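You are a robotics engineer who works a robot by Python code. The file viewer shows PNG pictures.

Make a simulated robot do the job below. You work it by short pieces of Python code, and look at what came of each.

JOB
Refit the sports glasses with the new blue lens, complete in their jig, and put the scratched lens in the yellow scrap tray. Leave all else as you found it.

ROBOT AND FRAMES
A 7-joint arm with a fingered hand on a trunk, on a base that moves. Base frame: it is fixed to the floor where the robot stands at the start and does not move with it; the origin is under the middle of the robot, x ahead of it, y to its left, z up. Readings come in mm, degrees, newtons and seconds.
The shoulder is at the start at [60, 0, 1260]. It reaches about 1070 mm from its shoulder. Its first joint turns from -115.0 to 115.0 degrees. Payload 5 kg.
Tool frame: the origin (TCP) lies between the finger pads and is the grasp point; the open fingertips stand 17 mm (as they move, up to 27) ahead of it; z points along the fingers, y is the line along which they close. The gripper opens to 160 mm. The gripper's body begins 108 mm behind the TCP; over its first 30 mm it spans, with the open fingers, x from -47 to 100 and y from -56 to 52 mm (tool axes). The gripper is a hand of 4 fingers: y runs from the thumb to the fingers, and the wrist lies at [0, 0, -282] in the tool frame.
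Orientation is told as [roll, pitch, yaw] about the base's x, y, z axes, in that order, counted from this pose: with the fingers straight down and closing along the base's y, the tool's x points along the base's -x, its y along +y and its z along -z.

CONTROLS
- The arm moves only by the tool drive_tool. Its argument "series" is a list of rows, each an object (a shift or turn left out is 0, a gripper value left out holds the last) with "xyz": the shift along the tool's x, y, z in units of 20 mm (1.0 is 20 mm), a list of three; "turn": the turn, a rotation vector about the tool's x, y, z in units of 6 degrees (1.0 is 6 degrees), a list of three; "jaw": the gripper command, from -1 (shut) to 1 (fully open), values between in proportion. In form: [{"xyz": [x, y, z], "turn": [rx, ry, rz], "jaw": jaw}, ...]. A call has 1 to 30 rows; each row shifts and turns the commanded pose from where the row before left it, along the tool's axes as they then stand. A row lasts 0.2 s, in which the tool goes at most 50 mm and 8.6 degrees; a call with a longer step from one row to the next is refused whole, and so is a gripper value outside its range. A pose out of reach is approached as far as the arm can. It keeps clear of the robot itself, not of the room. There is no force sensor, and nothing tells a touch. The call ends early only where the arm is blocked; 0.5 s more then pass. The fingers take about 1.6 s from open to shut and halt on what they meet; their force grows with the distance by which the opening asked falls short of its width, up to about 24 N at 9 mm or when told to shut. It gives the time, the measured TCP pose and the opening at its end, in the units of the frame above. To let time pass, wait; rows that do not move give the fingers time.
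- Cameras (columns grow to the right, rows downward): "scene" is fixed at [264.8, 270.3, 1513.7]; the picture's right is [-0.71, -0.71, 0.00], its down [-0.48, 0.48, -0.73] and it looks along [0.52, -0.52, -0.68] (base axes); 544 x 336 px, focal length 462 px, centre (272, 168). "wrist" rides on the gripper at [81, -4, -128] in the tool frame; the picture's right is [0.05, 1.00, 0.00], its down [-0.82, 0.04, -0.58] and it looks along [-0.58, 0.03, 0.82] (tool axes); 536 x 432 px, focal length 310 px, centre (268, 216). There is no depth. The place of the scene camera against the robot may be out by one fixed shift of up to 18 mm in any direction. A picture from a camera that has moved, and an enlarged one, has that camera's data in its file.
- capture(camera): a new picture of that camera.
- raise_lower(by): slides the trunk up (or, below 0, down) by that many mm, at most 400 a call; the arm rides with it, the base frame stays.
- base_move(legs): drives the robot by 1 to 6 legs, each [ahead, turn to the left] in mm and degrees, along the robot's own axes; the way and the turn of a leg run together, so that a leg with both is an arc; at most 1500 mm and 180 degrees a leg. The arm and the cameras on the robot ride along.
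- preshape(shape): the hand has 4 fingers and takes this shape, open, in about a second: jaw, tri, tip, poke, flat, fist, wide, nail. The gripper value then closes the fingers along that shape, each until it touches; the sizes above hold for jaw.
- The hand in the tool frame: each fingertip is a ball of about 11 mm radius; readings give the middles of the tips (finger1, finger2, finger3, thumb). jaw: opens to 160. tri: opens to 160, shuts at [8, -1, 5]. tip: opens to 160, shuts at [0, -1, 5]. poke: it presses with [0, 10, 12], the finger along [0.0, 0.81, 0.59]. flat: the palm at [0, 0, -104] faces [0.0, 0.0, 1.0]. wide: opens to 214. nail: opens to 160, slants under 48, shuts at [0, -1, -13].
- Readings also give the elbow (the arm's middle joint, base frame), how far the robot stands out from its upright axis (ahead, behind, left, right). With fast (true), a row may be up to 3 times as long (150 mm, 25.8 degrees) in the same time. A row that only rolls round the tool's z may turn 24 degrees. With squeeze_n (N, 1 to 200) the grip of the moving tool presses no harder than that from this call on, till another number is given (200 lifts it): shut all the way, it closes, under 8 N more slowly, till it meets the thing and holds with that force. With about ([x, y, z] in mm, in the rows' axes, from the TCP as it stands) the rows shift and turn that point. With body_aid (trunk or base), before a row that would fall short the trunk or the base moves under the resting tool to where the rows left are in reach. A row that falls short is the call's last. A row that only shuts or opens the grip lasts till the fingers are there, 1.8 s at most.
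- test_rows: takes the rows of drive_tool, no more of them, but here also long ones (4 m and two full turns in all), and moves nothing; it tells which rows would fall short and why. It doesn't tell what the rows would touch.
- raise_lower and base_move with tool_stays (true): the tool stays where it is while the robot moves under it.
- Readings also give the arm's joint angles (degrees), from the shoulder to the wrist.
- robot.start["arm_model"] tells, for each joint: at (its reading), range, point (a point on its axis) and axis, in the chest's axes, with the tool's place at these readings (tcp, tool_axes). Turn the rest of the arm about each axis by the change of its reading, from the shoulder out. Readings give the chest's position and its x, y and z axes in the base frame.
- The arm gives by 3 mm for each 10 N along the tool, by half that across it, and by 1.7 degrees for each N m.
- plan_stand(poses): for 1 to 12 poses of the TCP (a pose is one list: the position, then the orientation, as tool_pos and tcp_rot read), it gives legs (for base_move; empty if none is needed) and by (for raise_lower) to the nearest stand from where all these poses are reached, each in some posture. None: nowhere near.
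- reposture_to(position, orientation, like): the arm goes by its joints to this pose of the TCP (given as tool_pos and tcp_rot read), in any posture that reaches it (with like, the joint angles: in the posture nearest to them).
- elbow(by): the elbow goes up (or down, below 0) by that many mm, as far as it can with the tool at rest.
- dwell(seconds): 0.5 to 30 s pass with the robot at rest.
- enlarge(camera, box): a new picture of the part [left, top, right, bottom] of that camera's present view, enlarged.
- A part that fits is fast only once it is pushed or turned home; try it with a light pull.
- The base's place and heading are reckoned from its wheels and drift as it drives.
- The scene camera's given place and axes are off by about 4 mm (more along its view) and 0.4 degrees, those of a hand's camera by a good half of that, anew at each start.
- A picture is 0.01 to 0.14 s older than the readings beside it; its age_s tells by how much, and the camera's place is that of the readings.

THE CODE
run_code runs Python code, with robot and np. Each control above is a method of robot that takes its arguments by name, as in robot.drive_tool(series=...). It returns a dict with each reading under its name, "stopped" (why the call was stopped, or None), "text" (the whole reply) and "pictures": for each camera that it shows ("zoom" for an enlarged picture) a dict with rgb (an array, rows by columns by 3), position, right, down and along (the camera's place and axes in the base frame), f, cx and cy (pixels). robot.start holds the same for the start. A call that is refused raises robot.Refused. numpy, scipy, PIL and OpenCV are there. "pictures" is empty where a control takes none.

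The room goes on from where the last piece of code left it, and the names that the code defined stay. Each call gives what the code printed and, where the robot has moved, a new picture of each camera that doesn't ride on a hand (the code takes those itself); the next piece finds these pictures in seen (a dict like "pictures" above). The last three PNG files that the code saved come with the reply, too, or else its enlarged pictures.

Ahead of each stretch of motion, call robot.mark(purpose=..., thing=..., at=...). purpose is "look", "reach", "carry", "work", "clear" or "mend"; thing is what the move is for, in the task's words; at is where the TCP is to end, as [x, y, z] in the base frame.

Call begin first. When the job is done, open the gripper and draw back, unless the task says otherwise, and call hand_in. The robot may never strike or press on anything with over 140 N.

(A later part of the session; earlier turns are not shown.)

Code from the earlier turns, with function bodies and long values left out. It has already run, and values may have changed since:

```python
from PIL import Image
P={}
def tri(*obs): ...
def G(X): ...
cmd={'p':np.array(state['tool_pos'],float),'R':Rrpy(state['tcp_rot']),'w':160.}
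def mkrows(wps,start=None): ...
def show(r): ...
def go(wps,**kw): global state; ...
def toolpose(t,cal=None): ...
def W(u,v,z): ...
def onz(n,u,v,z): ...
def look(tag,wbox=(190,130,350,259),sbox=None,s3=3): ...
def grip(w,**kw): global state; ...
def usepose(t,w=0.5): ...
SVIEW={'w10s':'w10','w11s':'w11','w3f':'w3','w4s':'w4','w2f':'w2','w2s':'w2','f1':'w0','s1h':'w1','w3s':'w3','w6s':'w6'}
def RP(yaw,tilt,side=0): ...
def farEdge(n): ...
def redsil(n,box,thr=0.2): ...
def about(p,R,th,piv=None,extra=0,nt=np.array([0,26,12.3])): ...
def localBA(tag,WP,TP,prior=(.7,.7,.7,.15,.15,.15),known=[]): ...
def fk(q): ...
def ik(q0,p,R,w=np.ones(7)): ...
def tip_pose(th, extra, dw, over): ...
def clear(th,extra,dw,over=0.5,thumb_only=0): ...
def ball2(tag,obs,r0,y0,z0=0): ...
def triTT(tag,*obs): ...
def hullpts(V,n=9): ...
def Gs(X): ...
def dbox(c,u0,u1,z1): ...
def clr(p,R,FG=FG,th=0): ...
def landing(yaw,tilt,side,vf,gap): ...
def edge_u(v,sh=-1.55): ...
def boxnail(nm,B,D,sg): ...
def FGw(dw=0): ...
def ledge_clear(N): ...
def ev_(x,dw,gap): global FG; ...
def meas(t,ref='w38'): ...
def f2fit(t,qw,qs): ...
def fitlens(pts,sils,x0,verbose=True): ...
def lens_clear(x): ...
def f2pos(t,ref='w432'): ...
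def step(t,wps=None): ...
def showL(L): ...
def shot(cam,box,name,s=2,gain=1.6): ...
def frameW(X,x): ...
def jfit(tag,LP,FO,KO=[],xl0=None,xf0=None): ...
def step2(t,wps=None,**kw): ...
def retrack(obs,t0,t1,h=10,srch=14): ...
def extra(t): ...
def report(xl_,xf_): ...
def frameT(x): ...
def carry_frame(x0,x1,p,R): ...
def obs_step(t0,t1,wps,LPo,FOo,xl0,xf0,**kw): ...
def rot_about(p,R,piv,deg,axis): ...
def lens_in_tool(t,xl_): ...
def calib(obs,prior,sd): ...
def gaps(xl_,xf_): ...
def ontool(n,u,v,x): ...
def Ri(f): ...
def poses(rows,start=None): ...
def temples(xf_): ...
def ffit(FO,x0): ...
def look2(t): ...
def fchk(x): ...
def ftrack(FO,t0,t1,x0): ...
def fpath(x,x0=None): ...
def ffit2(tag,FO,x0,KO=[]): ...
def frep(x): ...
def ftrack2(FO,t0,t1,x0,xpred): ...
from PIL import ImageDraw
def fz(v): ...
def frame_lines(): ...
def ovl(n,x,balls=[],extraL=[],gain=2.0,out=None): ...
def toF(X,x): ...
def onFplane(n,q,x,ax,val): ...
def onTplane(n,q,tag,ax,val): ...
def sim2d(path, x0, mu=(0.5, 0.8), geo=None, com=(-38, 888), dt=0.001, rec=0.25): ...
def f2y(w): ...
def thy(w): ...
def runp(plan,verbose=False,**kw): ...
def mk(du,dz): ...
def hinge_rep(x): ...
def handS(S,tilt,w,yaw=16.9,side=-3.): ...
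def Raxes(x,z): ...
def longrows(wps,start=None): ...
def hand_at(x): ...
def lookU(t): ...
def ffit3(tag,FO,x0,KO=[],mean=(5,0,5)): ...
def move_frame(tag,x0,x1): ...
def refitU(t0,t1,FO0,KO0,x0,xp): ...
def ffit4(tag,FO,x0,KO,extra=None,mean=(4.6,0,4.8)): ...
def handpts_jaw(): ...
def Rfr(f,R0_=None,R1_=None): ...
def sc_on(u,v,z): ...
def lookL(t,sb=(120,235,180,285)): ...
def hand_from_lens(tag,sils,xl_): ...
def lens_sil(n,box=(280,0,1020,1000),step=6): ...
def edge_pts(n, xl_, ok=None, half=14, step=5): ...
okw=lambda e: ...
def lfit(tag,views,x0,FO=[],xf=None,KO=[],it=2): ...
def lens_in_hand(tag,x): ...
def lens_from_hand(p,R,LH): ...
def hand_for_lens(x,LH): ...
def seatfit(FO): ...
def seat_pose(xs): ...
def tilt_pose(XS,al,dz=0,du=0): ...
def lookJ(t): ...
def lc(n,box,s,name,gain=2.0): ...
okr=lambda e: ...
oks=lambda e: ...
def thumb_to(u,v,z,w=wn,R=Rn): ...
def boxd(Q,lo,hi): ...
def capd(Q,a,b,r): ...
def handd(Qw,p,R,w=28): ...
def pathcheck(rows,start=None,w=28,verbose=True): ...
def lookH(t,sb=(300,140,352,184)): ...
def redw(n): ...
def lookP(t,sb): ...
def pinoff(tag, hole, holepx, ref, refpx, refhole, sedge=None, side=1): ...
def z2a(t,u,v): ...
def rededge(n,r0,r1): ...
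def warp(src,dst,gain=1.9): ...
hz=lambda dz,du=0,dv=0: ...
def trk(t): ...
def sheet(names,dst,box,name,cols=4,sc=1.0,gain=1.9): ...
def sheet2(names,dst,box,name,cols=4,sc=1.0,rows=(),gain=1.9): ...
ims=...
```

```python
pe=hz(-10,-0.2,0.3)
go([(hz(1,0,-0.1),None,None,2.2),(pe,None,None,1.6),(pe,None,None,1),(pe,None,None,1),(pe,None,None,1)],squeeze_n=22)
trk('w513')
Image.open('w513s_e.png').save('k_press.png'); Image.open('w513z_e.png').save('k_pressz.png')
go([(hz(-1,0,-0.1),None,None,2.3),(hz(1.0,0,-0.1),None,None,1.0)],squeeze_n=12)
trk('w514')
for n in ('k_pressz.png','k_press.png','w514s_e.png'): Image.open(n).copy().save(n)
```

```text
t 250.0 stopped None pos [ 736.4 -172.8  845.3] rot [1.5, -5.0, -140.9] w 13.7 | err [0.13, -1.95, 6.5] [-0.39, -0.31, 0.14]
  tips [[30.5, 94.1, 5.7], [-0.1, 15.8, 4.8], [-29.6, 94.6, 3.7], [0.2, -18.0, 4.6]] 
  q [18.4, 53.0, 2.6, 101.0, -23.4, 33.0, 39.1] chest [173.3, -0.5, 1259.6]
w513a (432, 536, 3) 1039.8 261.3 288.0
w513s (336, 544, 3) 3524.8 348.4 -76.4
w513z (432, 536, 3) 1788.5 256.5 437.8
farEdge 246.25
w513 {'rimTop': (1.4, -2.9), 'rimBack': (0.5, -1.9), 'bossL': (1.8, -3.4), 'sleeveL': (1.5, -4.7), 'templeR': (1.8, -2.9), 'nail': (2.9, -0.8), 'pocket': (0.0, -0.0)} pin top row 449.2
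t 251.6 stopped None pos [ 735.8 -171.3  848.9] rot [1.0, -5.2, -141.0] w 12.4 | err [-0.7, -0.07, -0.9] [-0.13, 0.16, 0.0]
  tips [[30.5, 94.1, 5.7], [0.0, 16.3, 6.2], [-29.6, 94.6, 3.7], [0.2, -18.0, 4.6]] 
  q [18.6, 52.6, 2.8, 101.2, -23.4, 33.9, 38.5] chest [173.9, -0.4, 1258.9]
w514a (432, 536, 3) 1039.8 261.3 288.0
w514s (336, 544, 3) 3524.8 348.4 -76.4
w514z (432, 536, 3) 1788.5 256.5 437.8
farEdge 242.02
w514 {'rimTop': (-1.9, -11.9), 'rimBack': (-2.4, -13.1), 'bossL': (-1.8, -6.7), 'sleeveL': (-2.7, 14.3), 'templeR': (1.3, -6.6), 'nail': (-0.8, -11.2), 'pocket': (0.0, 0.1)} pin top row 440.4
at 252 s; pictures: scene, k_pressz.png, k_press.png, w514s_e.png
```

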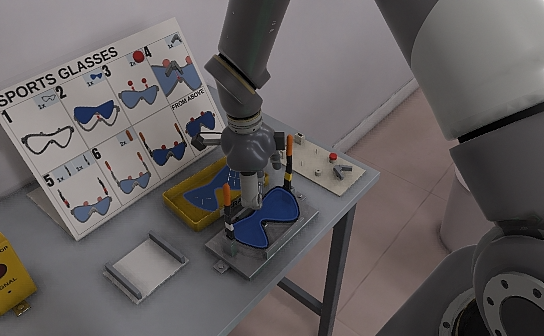

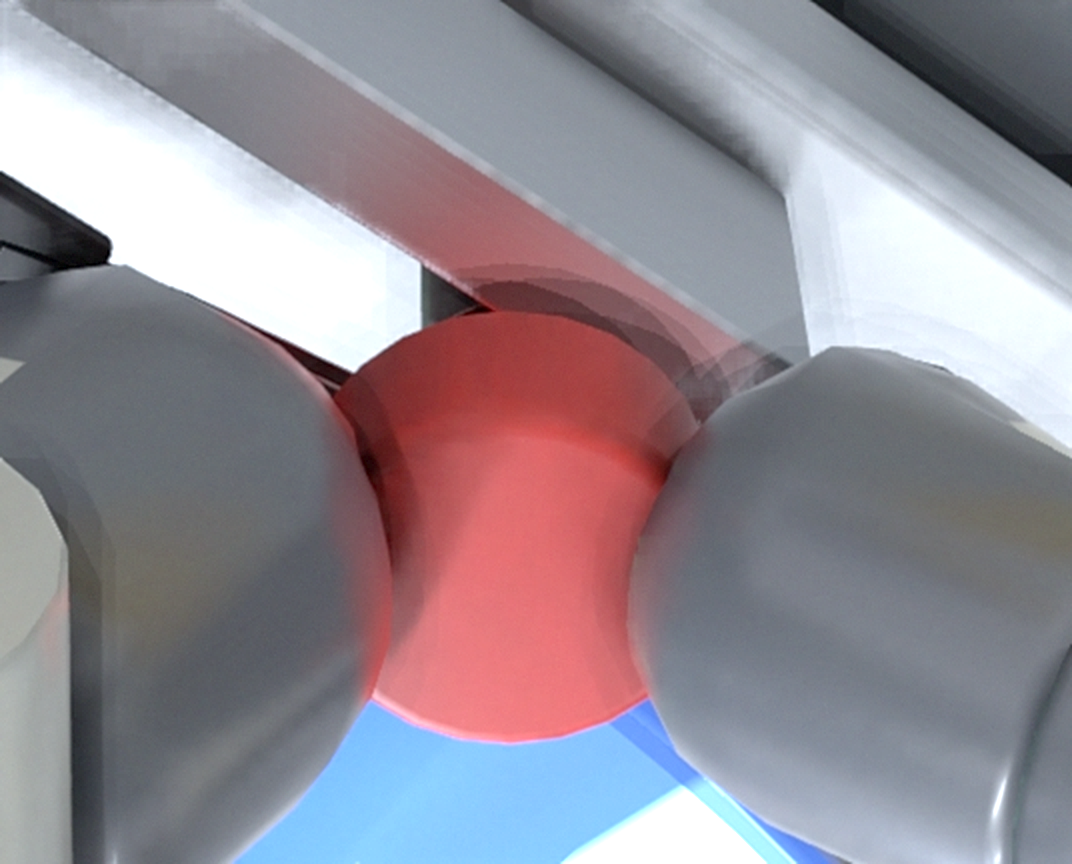

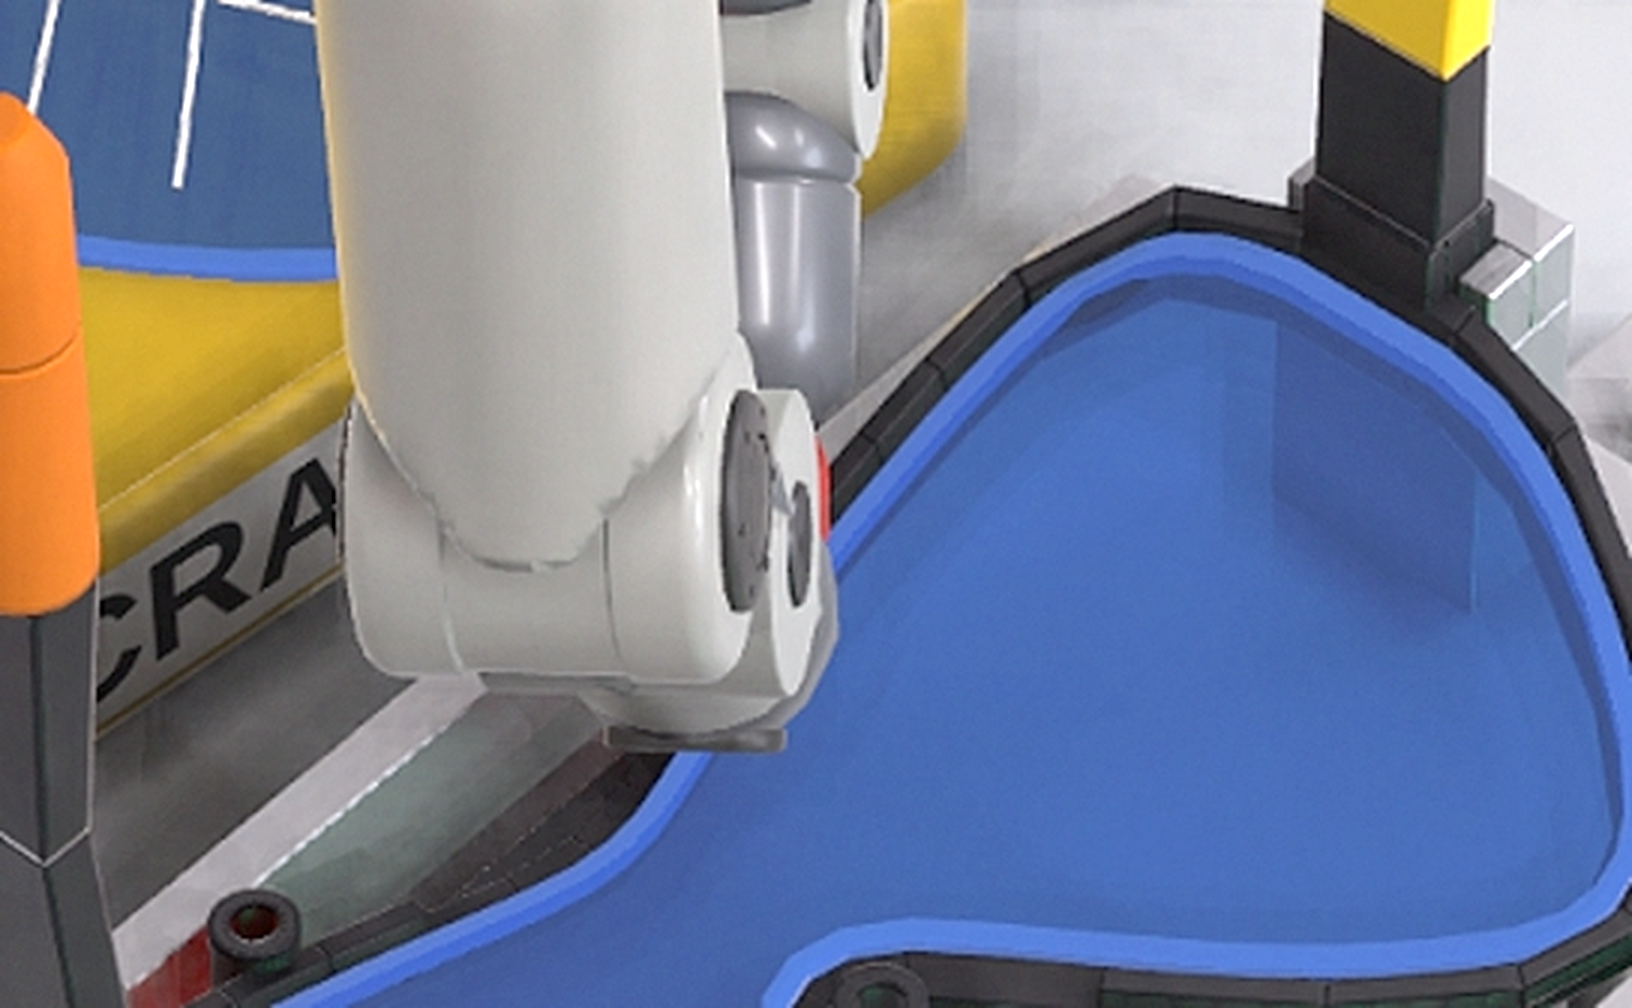

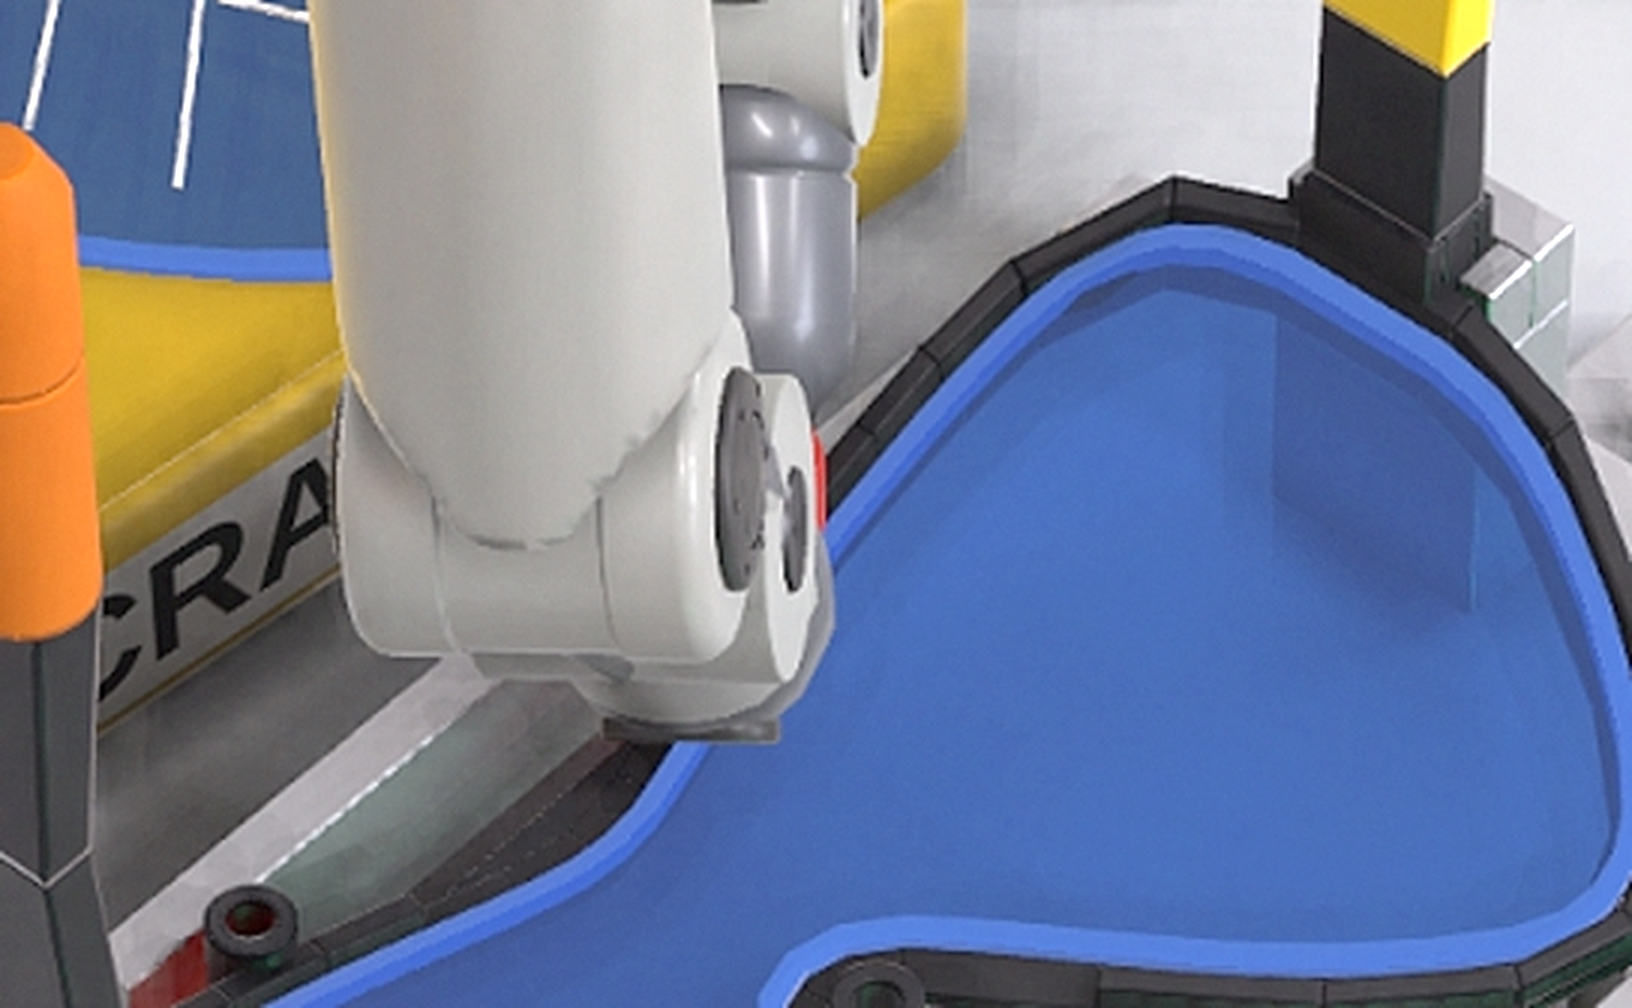

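```python
RPc=RP(66,2,5); hovB=W(-30.0,-252.2,852)
r0,e0=mkrows([(hz(-1.6,0,-0.1),None,None,1.3),(hz(-1.6,0,-0.1),None,26,1),(hz(-1.6,0,-0.1),None,None,1)])
wps=[(hz(14,0.5,1),None,None,8),(W(3,-24,905),RP(-52,1,-4),None,25),(W(4,-14,995),RP(-36,1,-3),None,45),(W(0,-28,1030),RP(-28,1,-2),None,45),(W(-10,-75,1040),RP(-12,1,-1),28,45),
     (W(-24,-165,1036),RP(12,2,1),None,45),(W(-30,-240,1005),RP(36,2,3),None,45),(W(-30,-252.2,915),RP(60,2,5),None,40),(W(-30,-252.2,885),RPc,None,30),(hovB,None,None,17)]
rows,end=mkrows(wps,start=e0); pathcheck(rows,start=e0); print(len(r0)); print(robot.test_rows(series=r0+rows)['text'][:60])
```

```text
22 rows; clearance to temples {'body': (14.3, 0), 'wrist': (30.0, 0), 'cam': (89.6, 1), 'thumb': (26.8, 4), 'f2': (39.6, 0), 'spare': (19.0, 0)}
4
every row is in reach
fingertips at the last pose, as now be
at 252 s; pictures: scene
```

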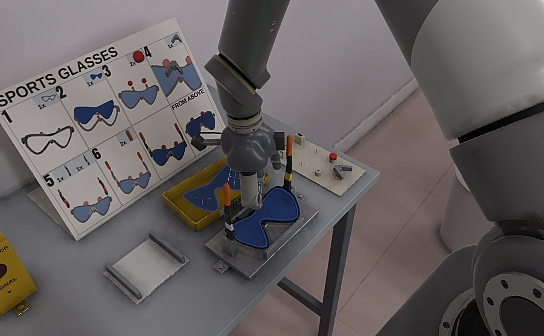

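```python
robot.mark(purpose='clear',thing='red pin',at=[float(a) for a in hz(-1.6)])
state=robot.drive_tool(series=r0); cmd.update(e0); show(state)
trk('w515')
ok=state['stopped'] is None and state['width']>22
print(ok)
```

```text
t 253.5 stopped None pos [ 736.1 -171.5  846.3] rot [1.0, -5.2, -141.0] w 25.9 | err [-0.4, -0.27, -0.9] [-0.13, 0.16, 0.0]
  tips [[29.7, 124.1, -14.2], [-0.1, 23.5, 5.5], [-30.5, 124.0, -14.3], [0.3, -26.0, 4.8]] 
  q [18.5, 52.9, 2.8, 101.1, -23.4, 33.6, 38.6] chest [173.8, -0.4, 1258.9]
w515a (432, 536, 3) 1039.8 261.3 288.0
w515s (336, 544, 3) 3524.8 348.4 -76.4
w515z (432, 536, 3) 1788.5 256.5 437.8
farEdge 244.52
w515 {'rimTop': (-1.3, 4.0), 'rimBack': (-0.3, 2.9), 'bossL': (-0.8, 5.1), 'sleeveL': (-0.6, 4.5), 'templeR': (-0.7, 3.9), 'nail': (25.7, 7.5), 'pocket': (-0.0, 0.0)} pin top row 454.0
True
at 254 s; pictures: scene, w515a.png, w515z_e.png, w515s_e.png
```

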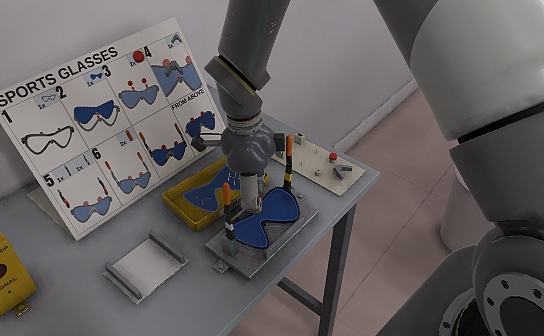

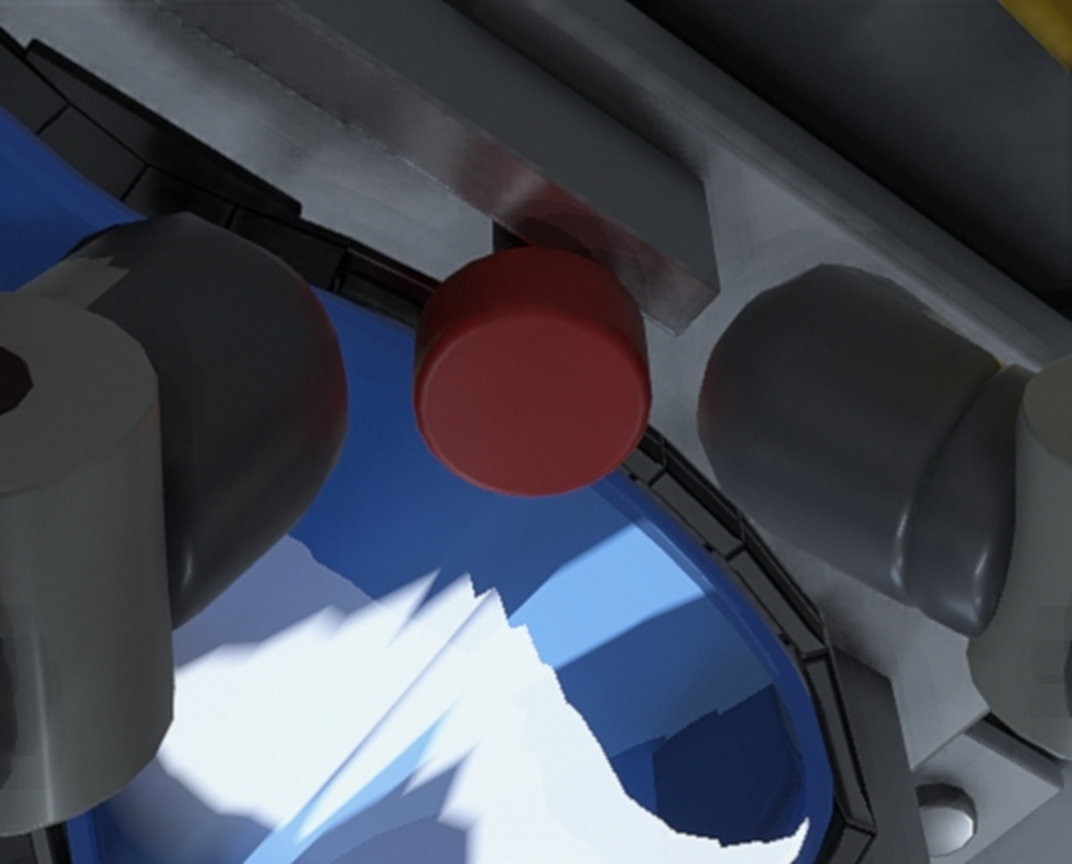

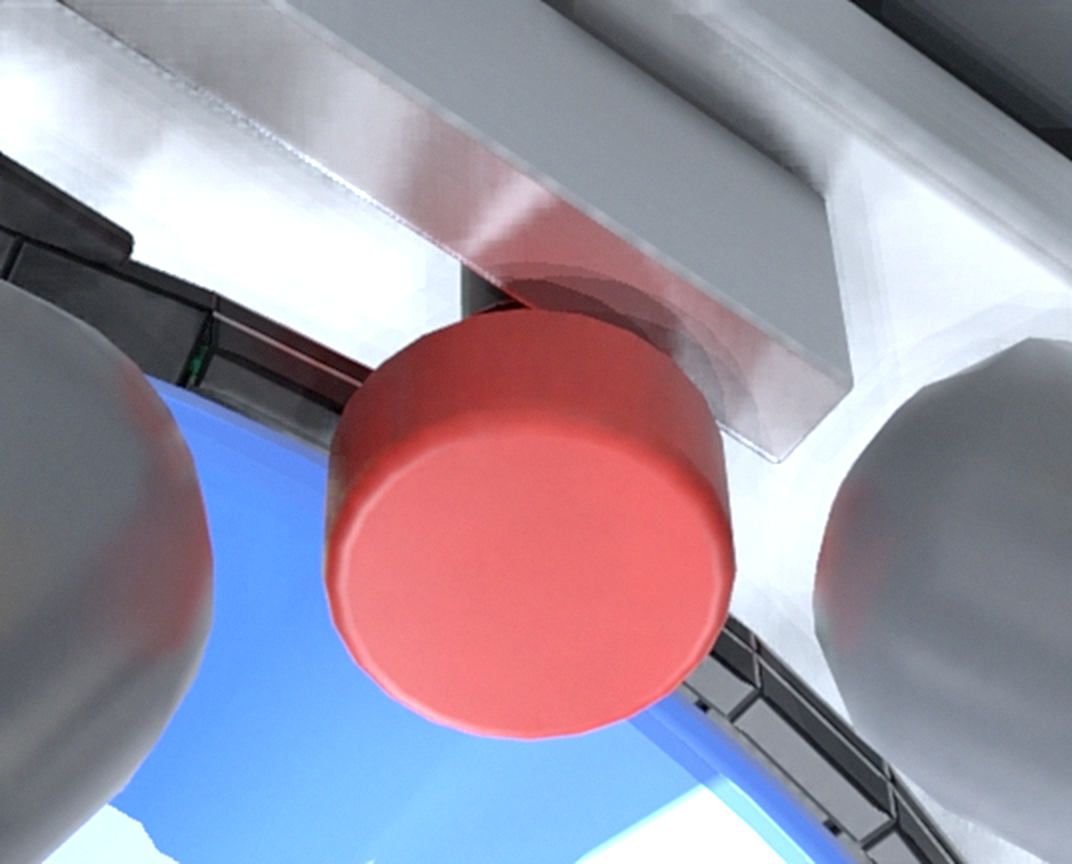

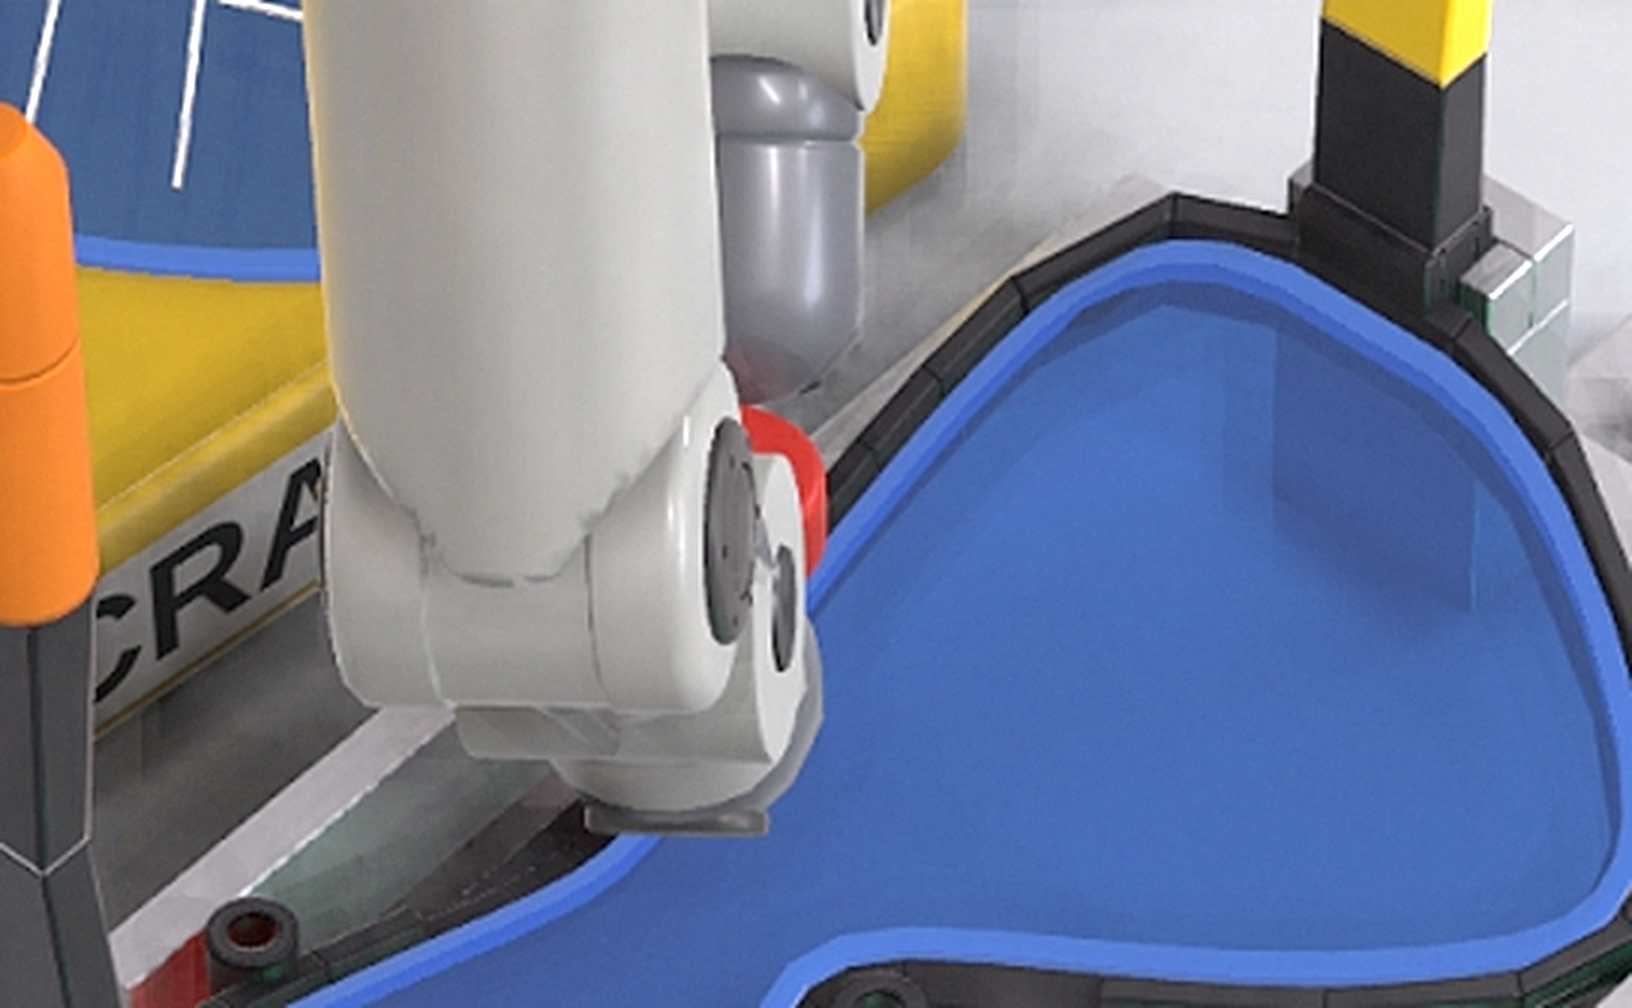

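```python
robot.mark(purpose='reach',thing='second red pin',at=[float(a) for a in W(-30,-252.2,831)])
go(wps,squeeze_n=11)
lookH('w516',sb=(312,136,356,180))
shot('scene',(240,178,284,222),'w516p',3,gain=1.9); SVIEW['w516p']='w516'
sheet2(['j3','w516p'],'w508s',(590,350,950,690),'sh3',cols=2,sc=2.2,rows=(400,605))
for n in ('w516a.png','w516s_e.png','sh3.png'): Image.open(n).copy().save(n)
```

```text
t 258.4 stopped None pos [ 724.4 -397.1  851.2] rot [2.0, 5.2, -19.1] w 27.5 | err [-1.42, -0.32, -0.8] [0.07, 0.19, -0.1]
  tips [[30.2, 124.4, -15.1], [-0.4, 23.9, 6.3], [-29.2, 125.1, -14.9], [0.3, -26.0, 4.8]] 
  q [54.8, 67.0, 25.9, 74.0, -47.5, 60.5, -107.8] chest [173.6, -0.3, 1259.0]
w516a (432, 536, 3) 1039.8 261.3 288.0
w516s (336, 544, 3) 3524.8 -201.5 244.4
w516j (336, 544, 3) 1938.6 272.0 -29.4
w516p (336, 544, 3) 3524.8 348.4 -76.4
at 258 s; pictures: scene, w516a.png, w516s_e.png, sh3.png
```

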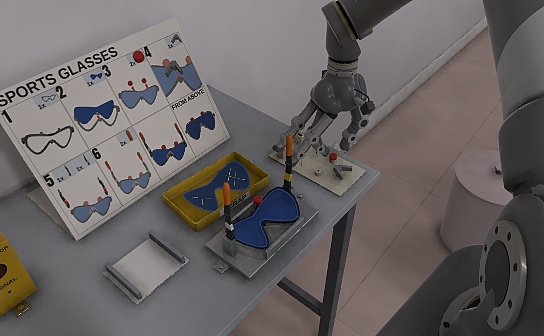

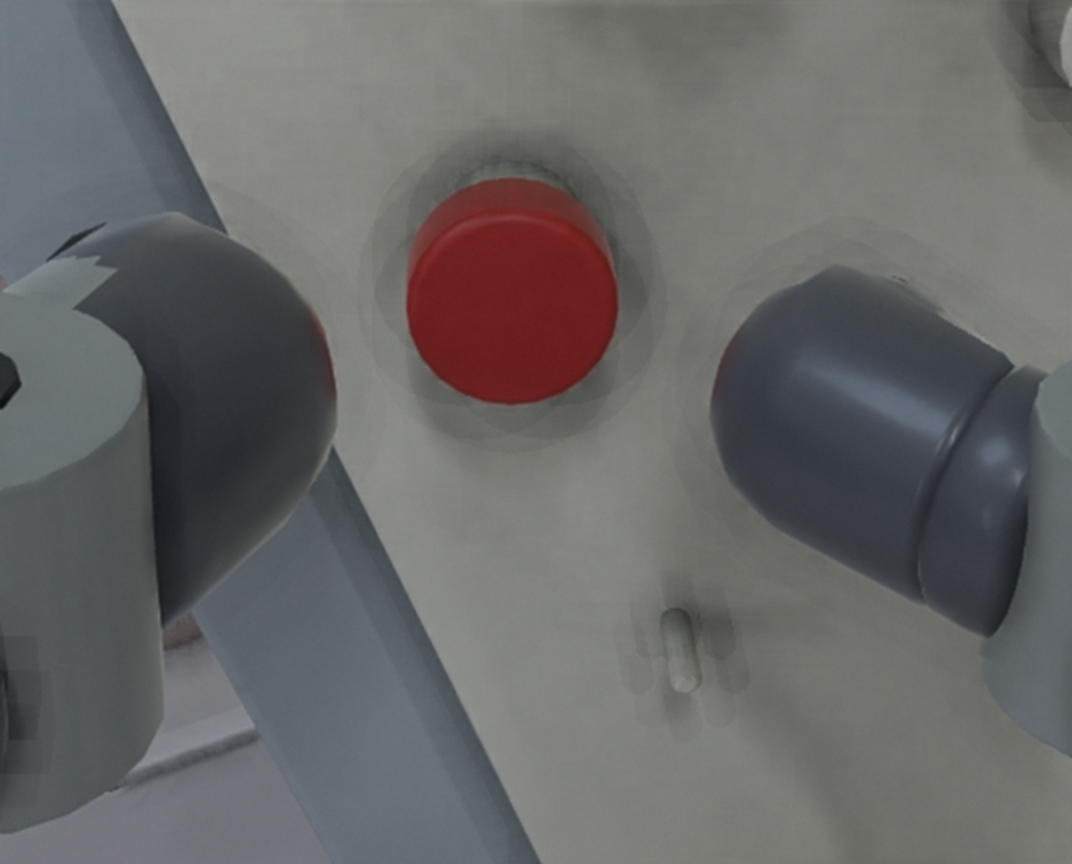

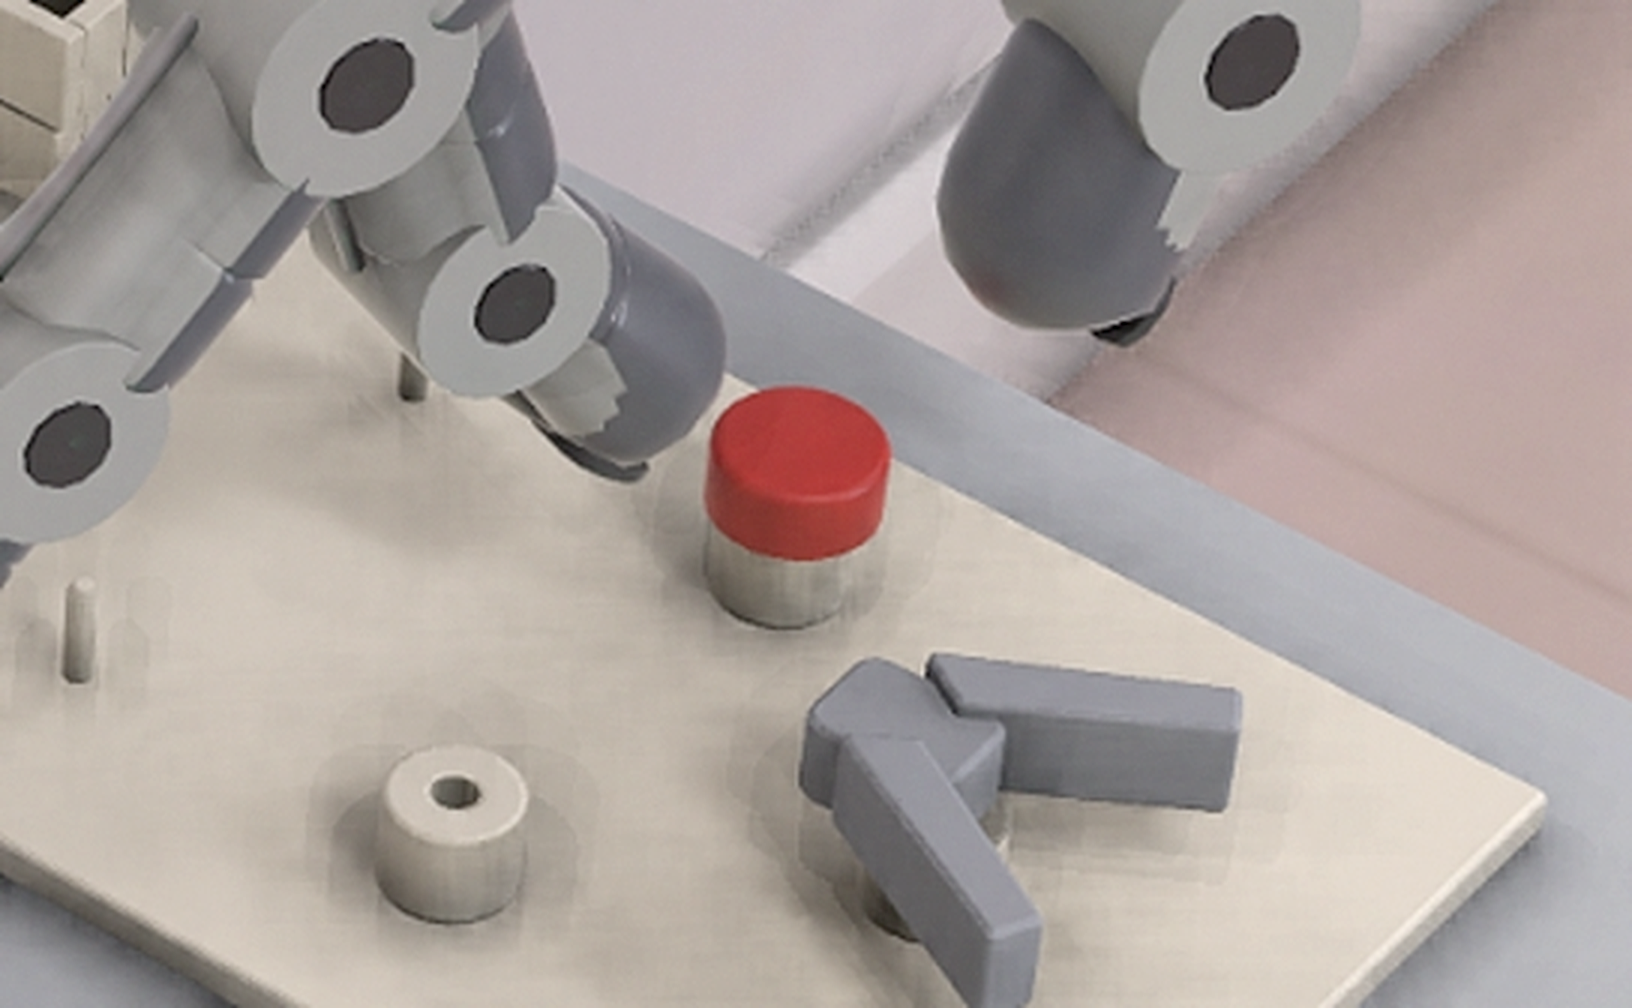

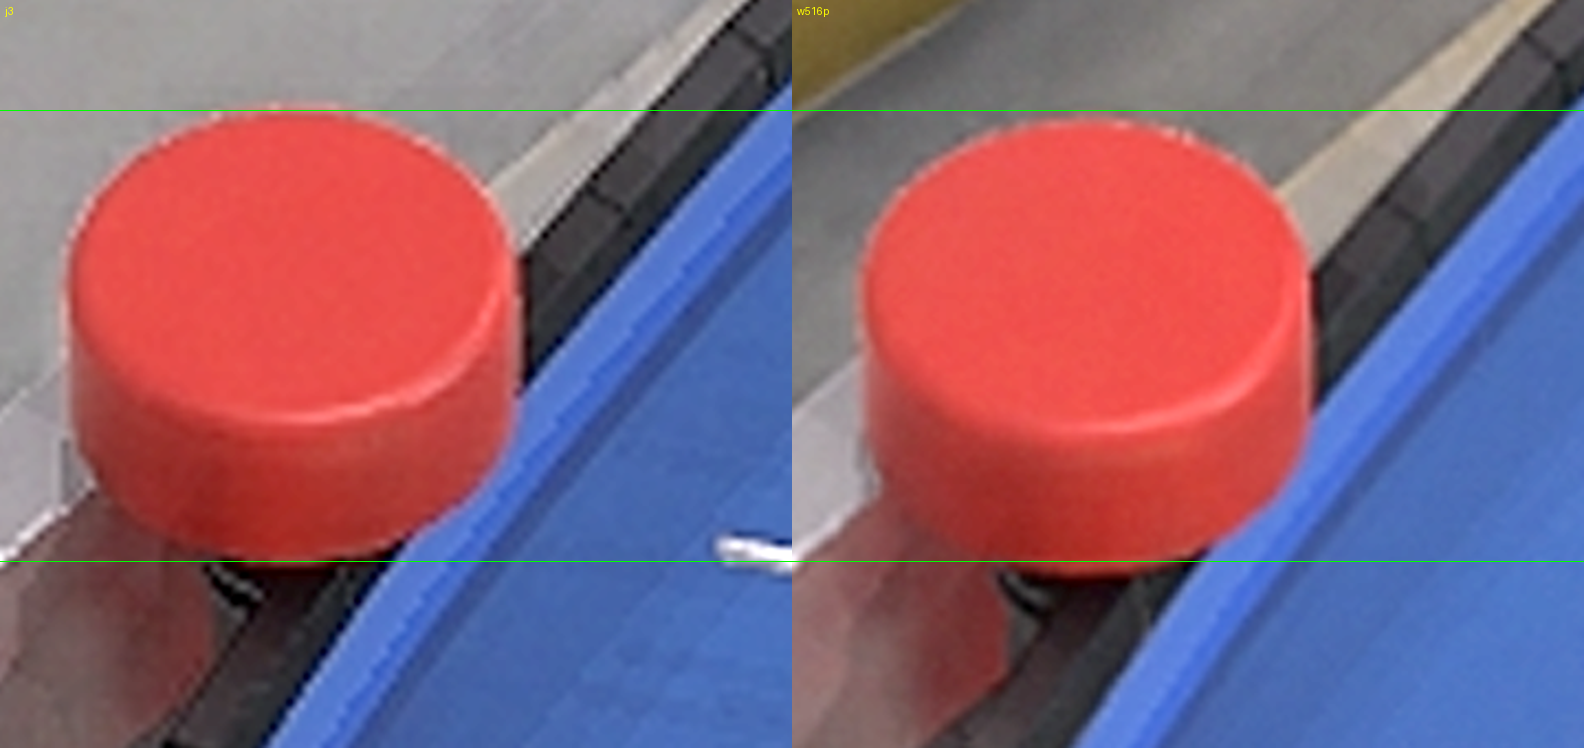

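```python
p,R=toolpose('w516'); print(G(p))
X,e=tri(('w516a',512.5,307),('w516s',800,441)); print(G(X),e)
for z in (828,829,830): print(z,G(onz('w516a',512.5,307,z)),G(onz('w516s',800,441,z)))
w=state['width']; th=p+R@np.array([0,-(w/2+11.7),-0.5]); f2=p+R@np.array([0,w/2+10.5,1])
ovl('w516s',None,balls=[(th,12.7),(f2,10.5)],gain=1.5); ovl('w516a',None,balls=[(th,12.7),(f2,10.5)],gain=1.5)
print(G(onz('w516s',455,791,821.5)))
```

```text
[ -30.72 -252.3   851.6 ]
[ -30.03 -252.39  830.47] [np.float64(0.2984390538581005), np.float64(0.2984390538581335)]
828 [ -28.7  -252.65  828.  ] [ -28.91 -254.87  828.  ]
829 [ -29.11 -252.53  829.  ] [ -29.5  -253.84  829.  ]
830 [ -29.52 -252.4   830.  ] [ -30.09 -252.82  830.  ]
[ -29.24 -197.19  821.5 ]
at 258 s; pictures: w516s_o.png, w516a_o.png
```

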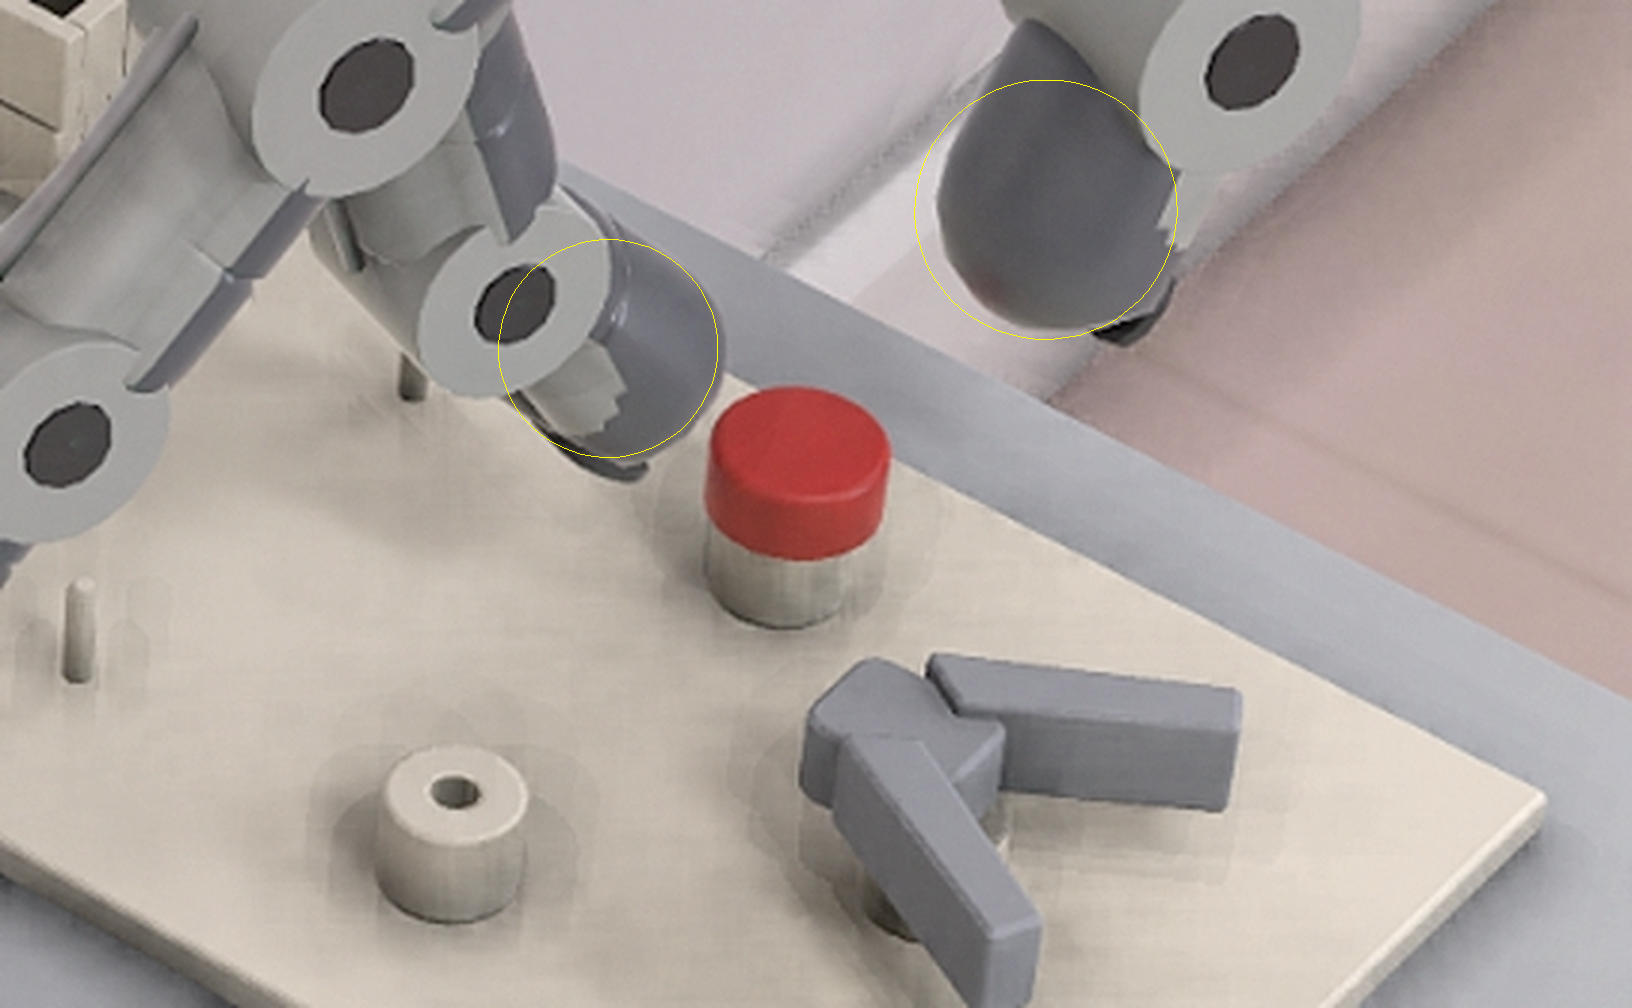

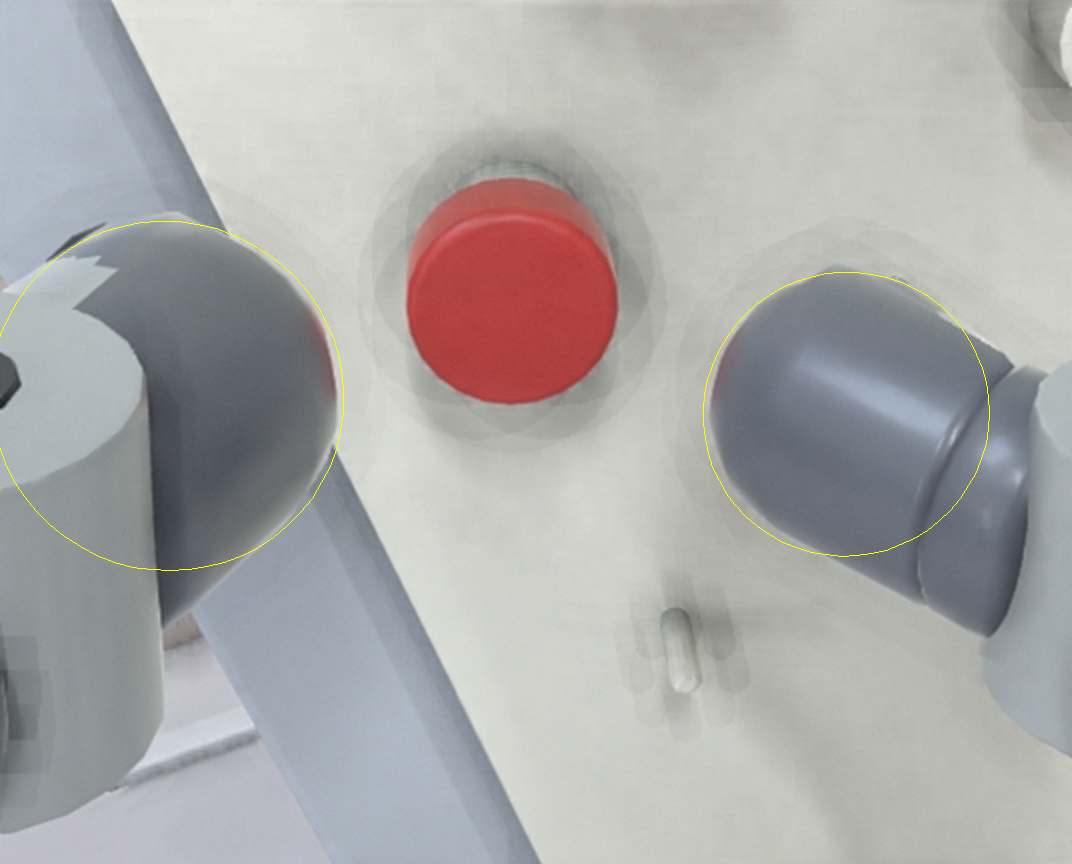

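```python
pg2=W(-28.9,-252.6,831.3)
robot.mark(purpose='reach',thing='second red pin',at=[float(a) for a in pg2])
r1,e1=mkrows([(pg2+[0,0,4],None,None,8.5),(pg2,None,24,4)])
state=robot.drive_tool(series=r1); cmd.update(e1); show(state)
look('w517',wbox=(190,130,350,259)); usepose('w517')
c=redsil('w517a',(380,200,680,560),0.13); print(c.min(0),c.max(0))
assert abs((c[:,0].min()+c[:,0].max())/2-526)<22 and abs(c[:,1].max()-500)<25
grip(0,squeeze_n=11); state=robot.drive_tool(series=[{},{}]); show(state)
look('w518',wbox=(190,130,350,259)); usepose('w518'); print(farEdge('w518a'))
pu=pg2+np.array([0,0,25.])
robot.mark(purpose='carry',thing='second red pin',at=[float(a) for a in pu])
go([(pg2+np.array([0,0,10.]),None,None,3.4),(pu,None,None,7.5)])
look('w519',wbox=(190,130,350,259)); usepose('w519'); print(farEdge('w519a'))
shot('scene',(312,136,356,180),'w519s',3,gain=1.5); SVIEW['w519s']='w519'
for n in ('w517a.png','w519a.png','w519s_e.png'): Image.open(n).copy().save(n)
```

```text
t 259.5 stopped None pos [ 726.2 -398.2  830.5] rot [2.0, 5.1, -19.2] w 23.9 | err [-0.75, -1.12, -0.8] [0.03, 0.09, -0.2]
  tips [[29.9, 122.4, -12.7], [0.9, 21.6, 5.7], [-30.4, 120.4, -11.1], [0.1, -24.1, 4.0]] 
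  q [54.3, 69.4, 25.4, 72.6, -47.6, 59.2, -107.4] chest [173.8, -0.5, 1259.0]
w517a (432, 536, 3) 1039.8 261.3 288.0
[406.5 259.5] [642.5 511.5]
t 260.8 stopped None pos [ 726.  -398.1  830.5] rot [2.0, 5.1, -19.2] w 14.1 | err [-0.95, -1.02, -0.8] [0.03, 0.09, -0.2]
  tips [[30.3, 109.5, -2.1], [-0.4, 15.8, 6.7], [-30.3, 112.3, -4.2], [0.4, -18.9, 4.2]] 
  q [54.3, 69.3, 25.4, 72.6, -47.6, 59.1, -107.3] chest [173.8, -0.5, 1258.9]
t 261.7 stopped None pos [ 726.  -398.2  830.6] rot [2.0, 5.1, -19.2] w 13.8 | err [-0.95, -1.12, -0.7] [0.03, 0.09, -0.2]
  tips [[30.1, 98.7, 2.7], [-0.4, 15.8, 6.7], [-30.3, 98.1, 3.8], [0.2, -17.6, 3.9]] 
  q [54.3, 69.3, 25.4, 72.6, -47.6, 59.1, -107.3] chest [173.8, -0.5, 1259.0]
w518a (432, 536, 3) 1039.8 261.3 288.0
258.12
t 263.2 stopped None pos [ 724.4 -396.5  854. ] rot [2.0, 5.1, -19.2] w 13.8 | err [-2.55, 0.58, -2.3] [0.03, 0.09, -0.2]
  tips [[31.0, 94.6, 3.5], [-0.4, 15.8, 6.7], [-29.7, 95.7, 5.1], [0.2, -17.6, 3.9]] 
  q [54.6, 66.6, 25.8, 74.1, -47.1, 60.5, -108.0] chest [173.7, -0.4, 1258.9]
w519a (432, 536, 3) 1039.8 261.3 288.0
257.97
w519s (336, 544, 3) 3524.8 -201.5 244.4
at 263 s; pictures: scene, w517a.png, w519a.png, w519s_e.png
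```

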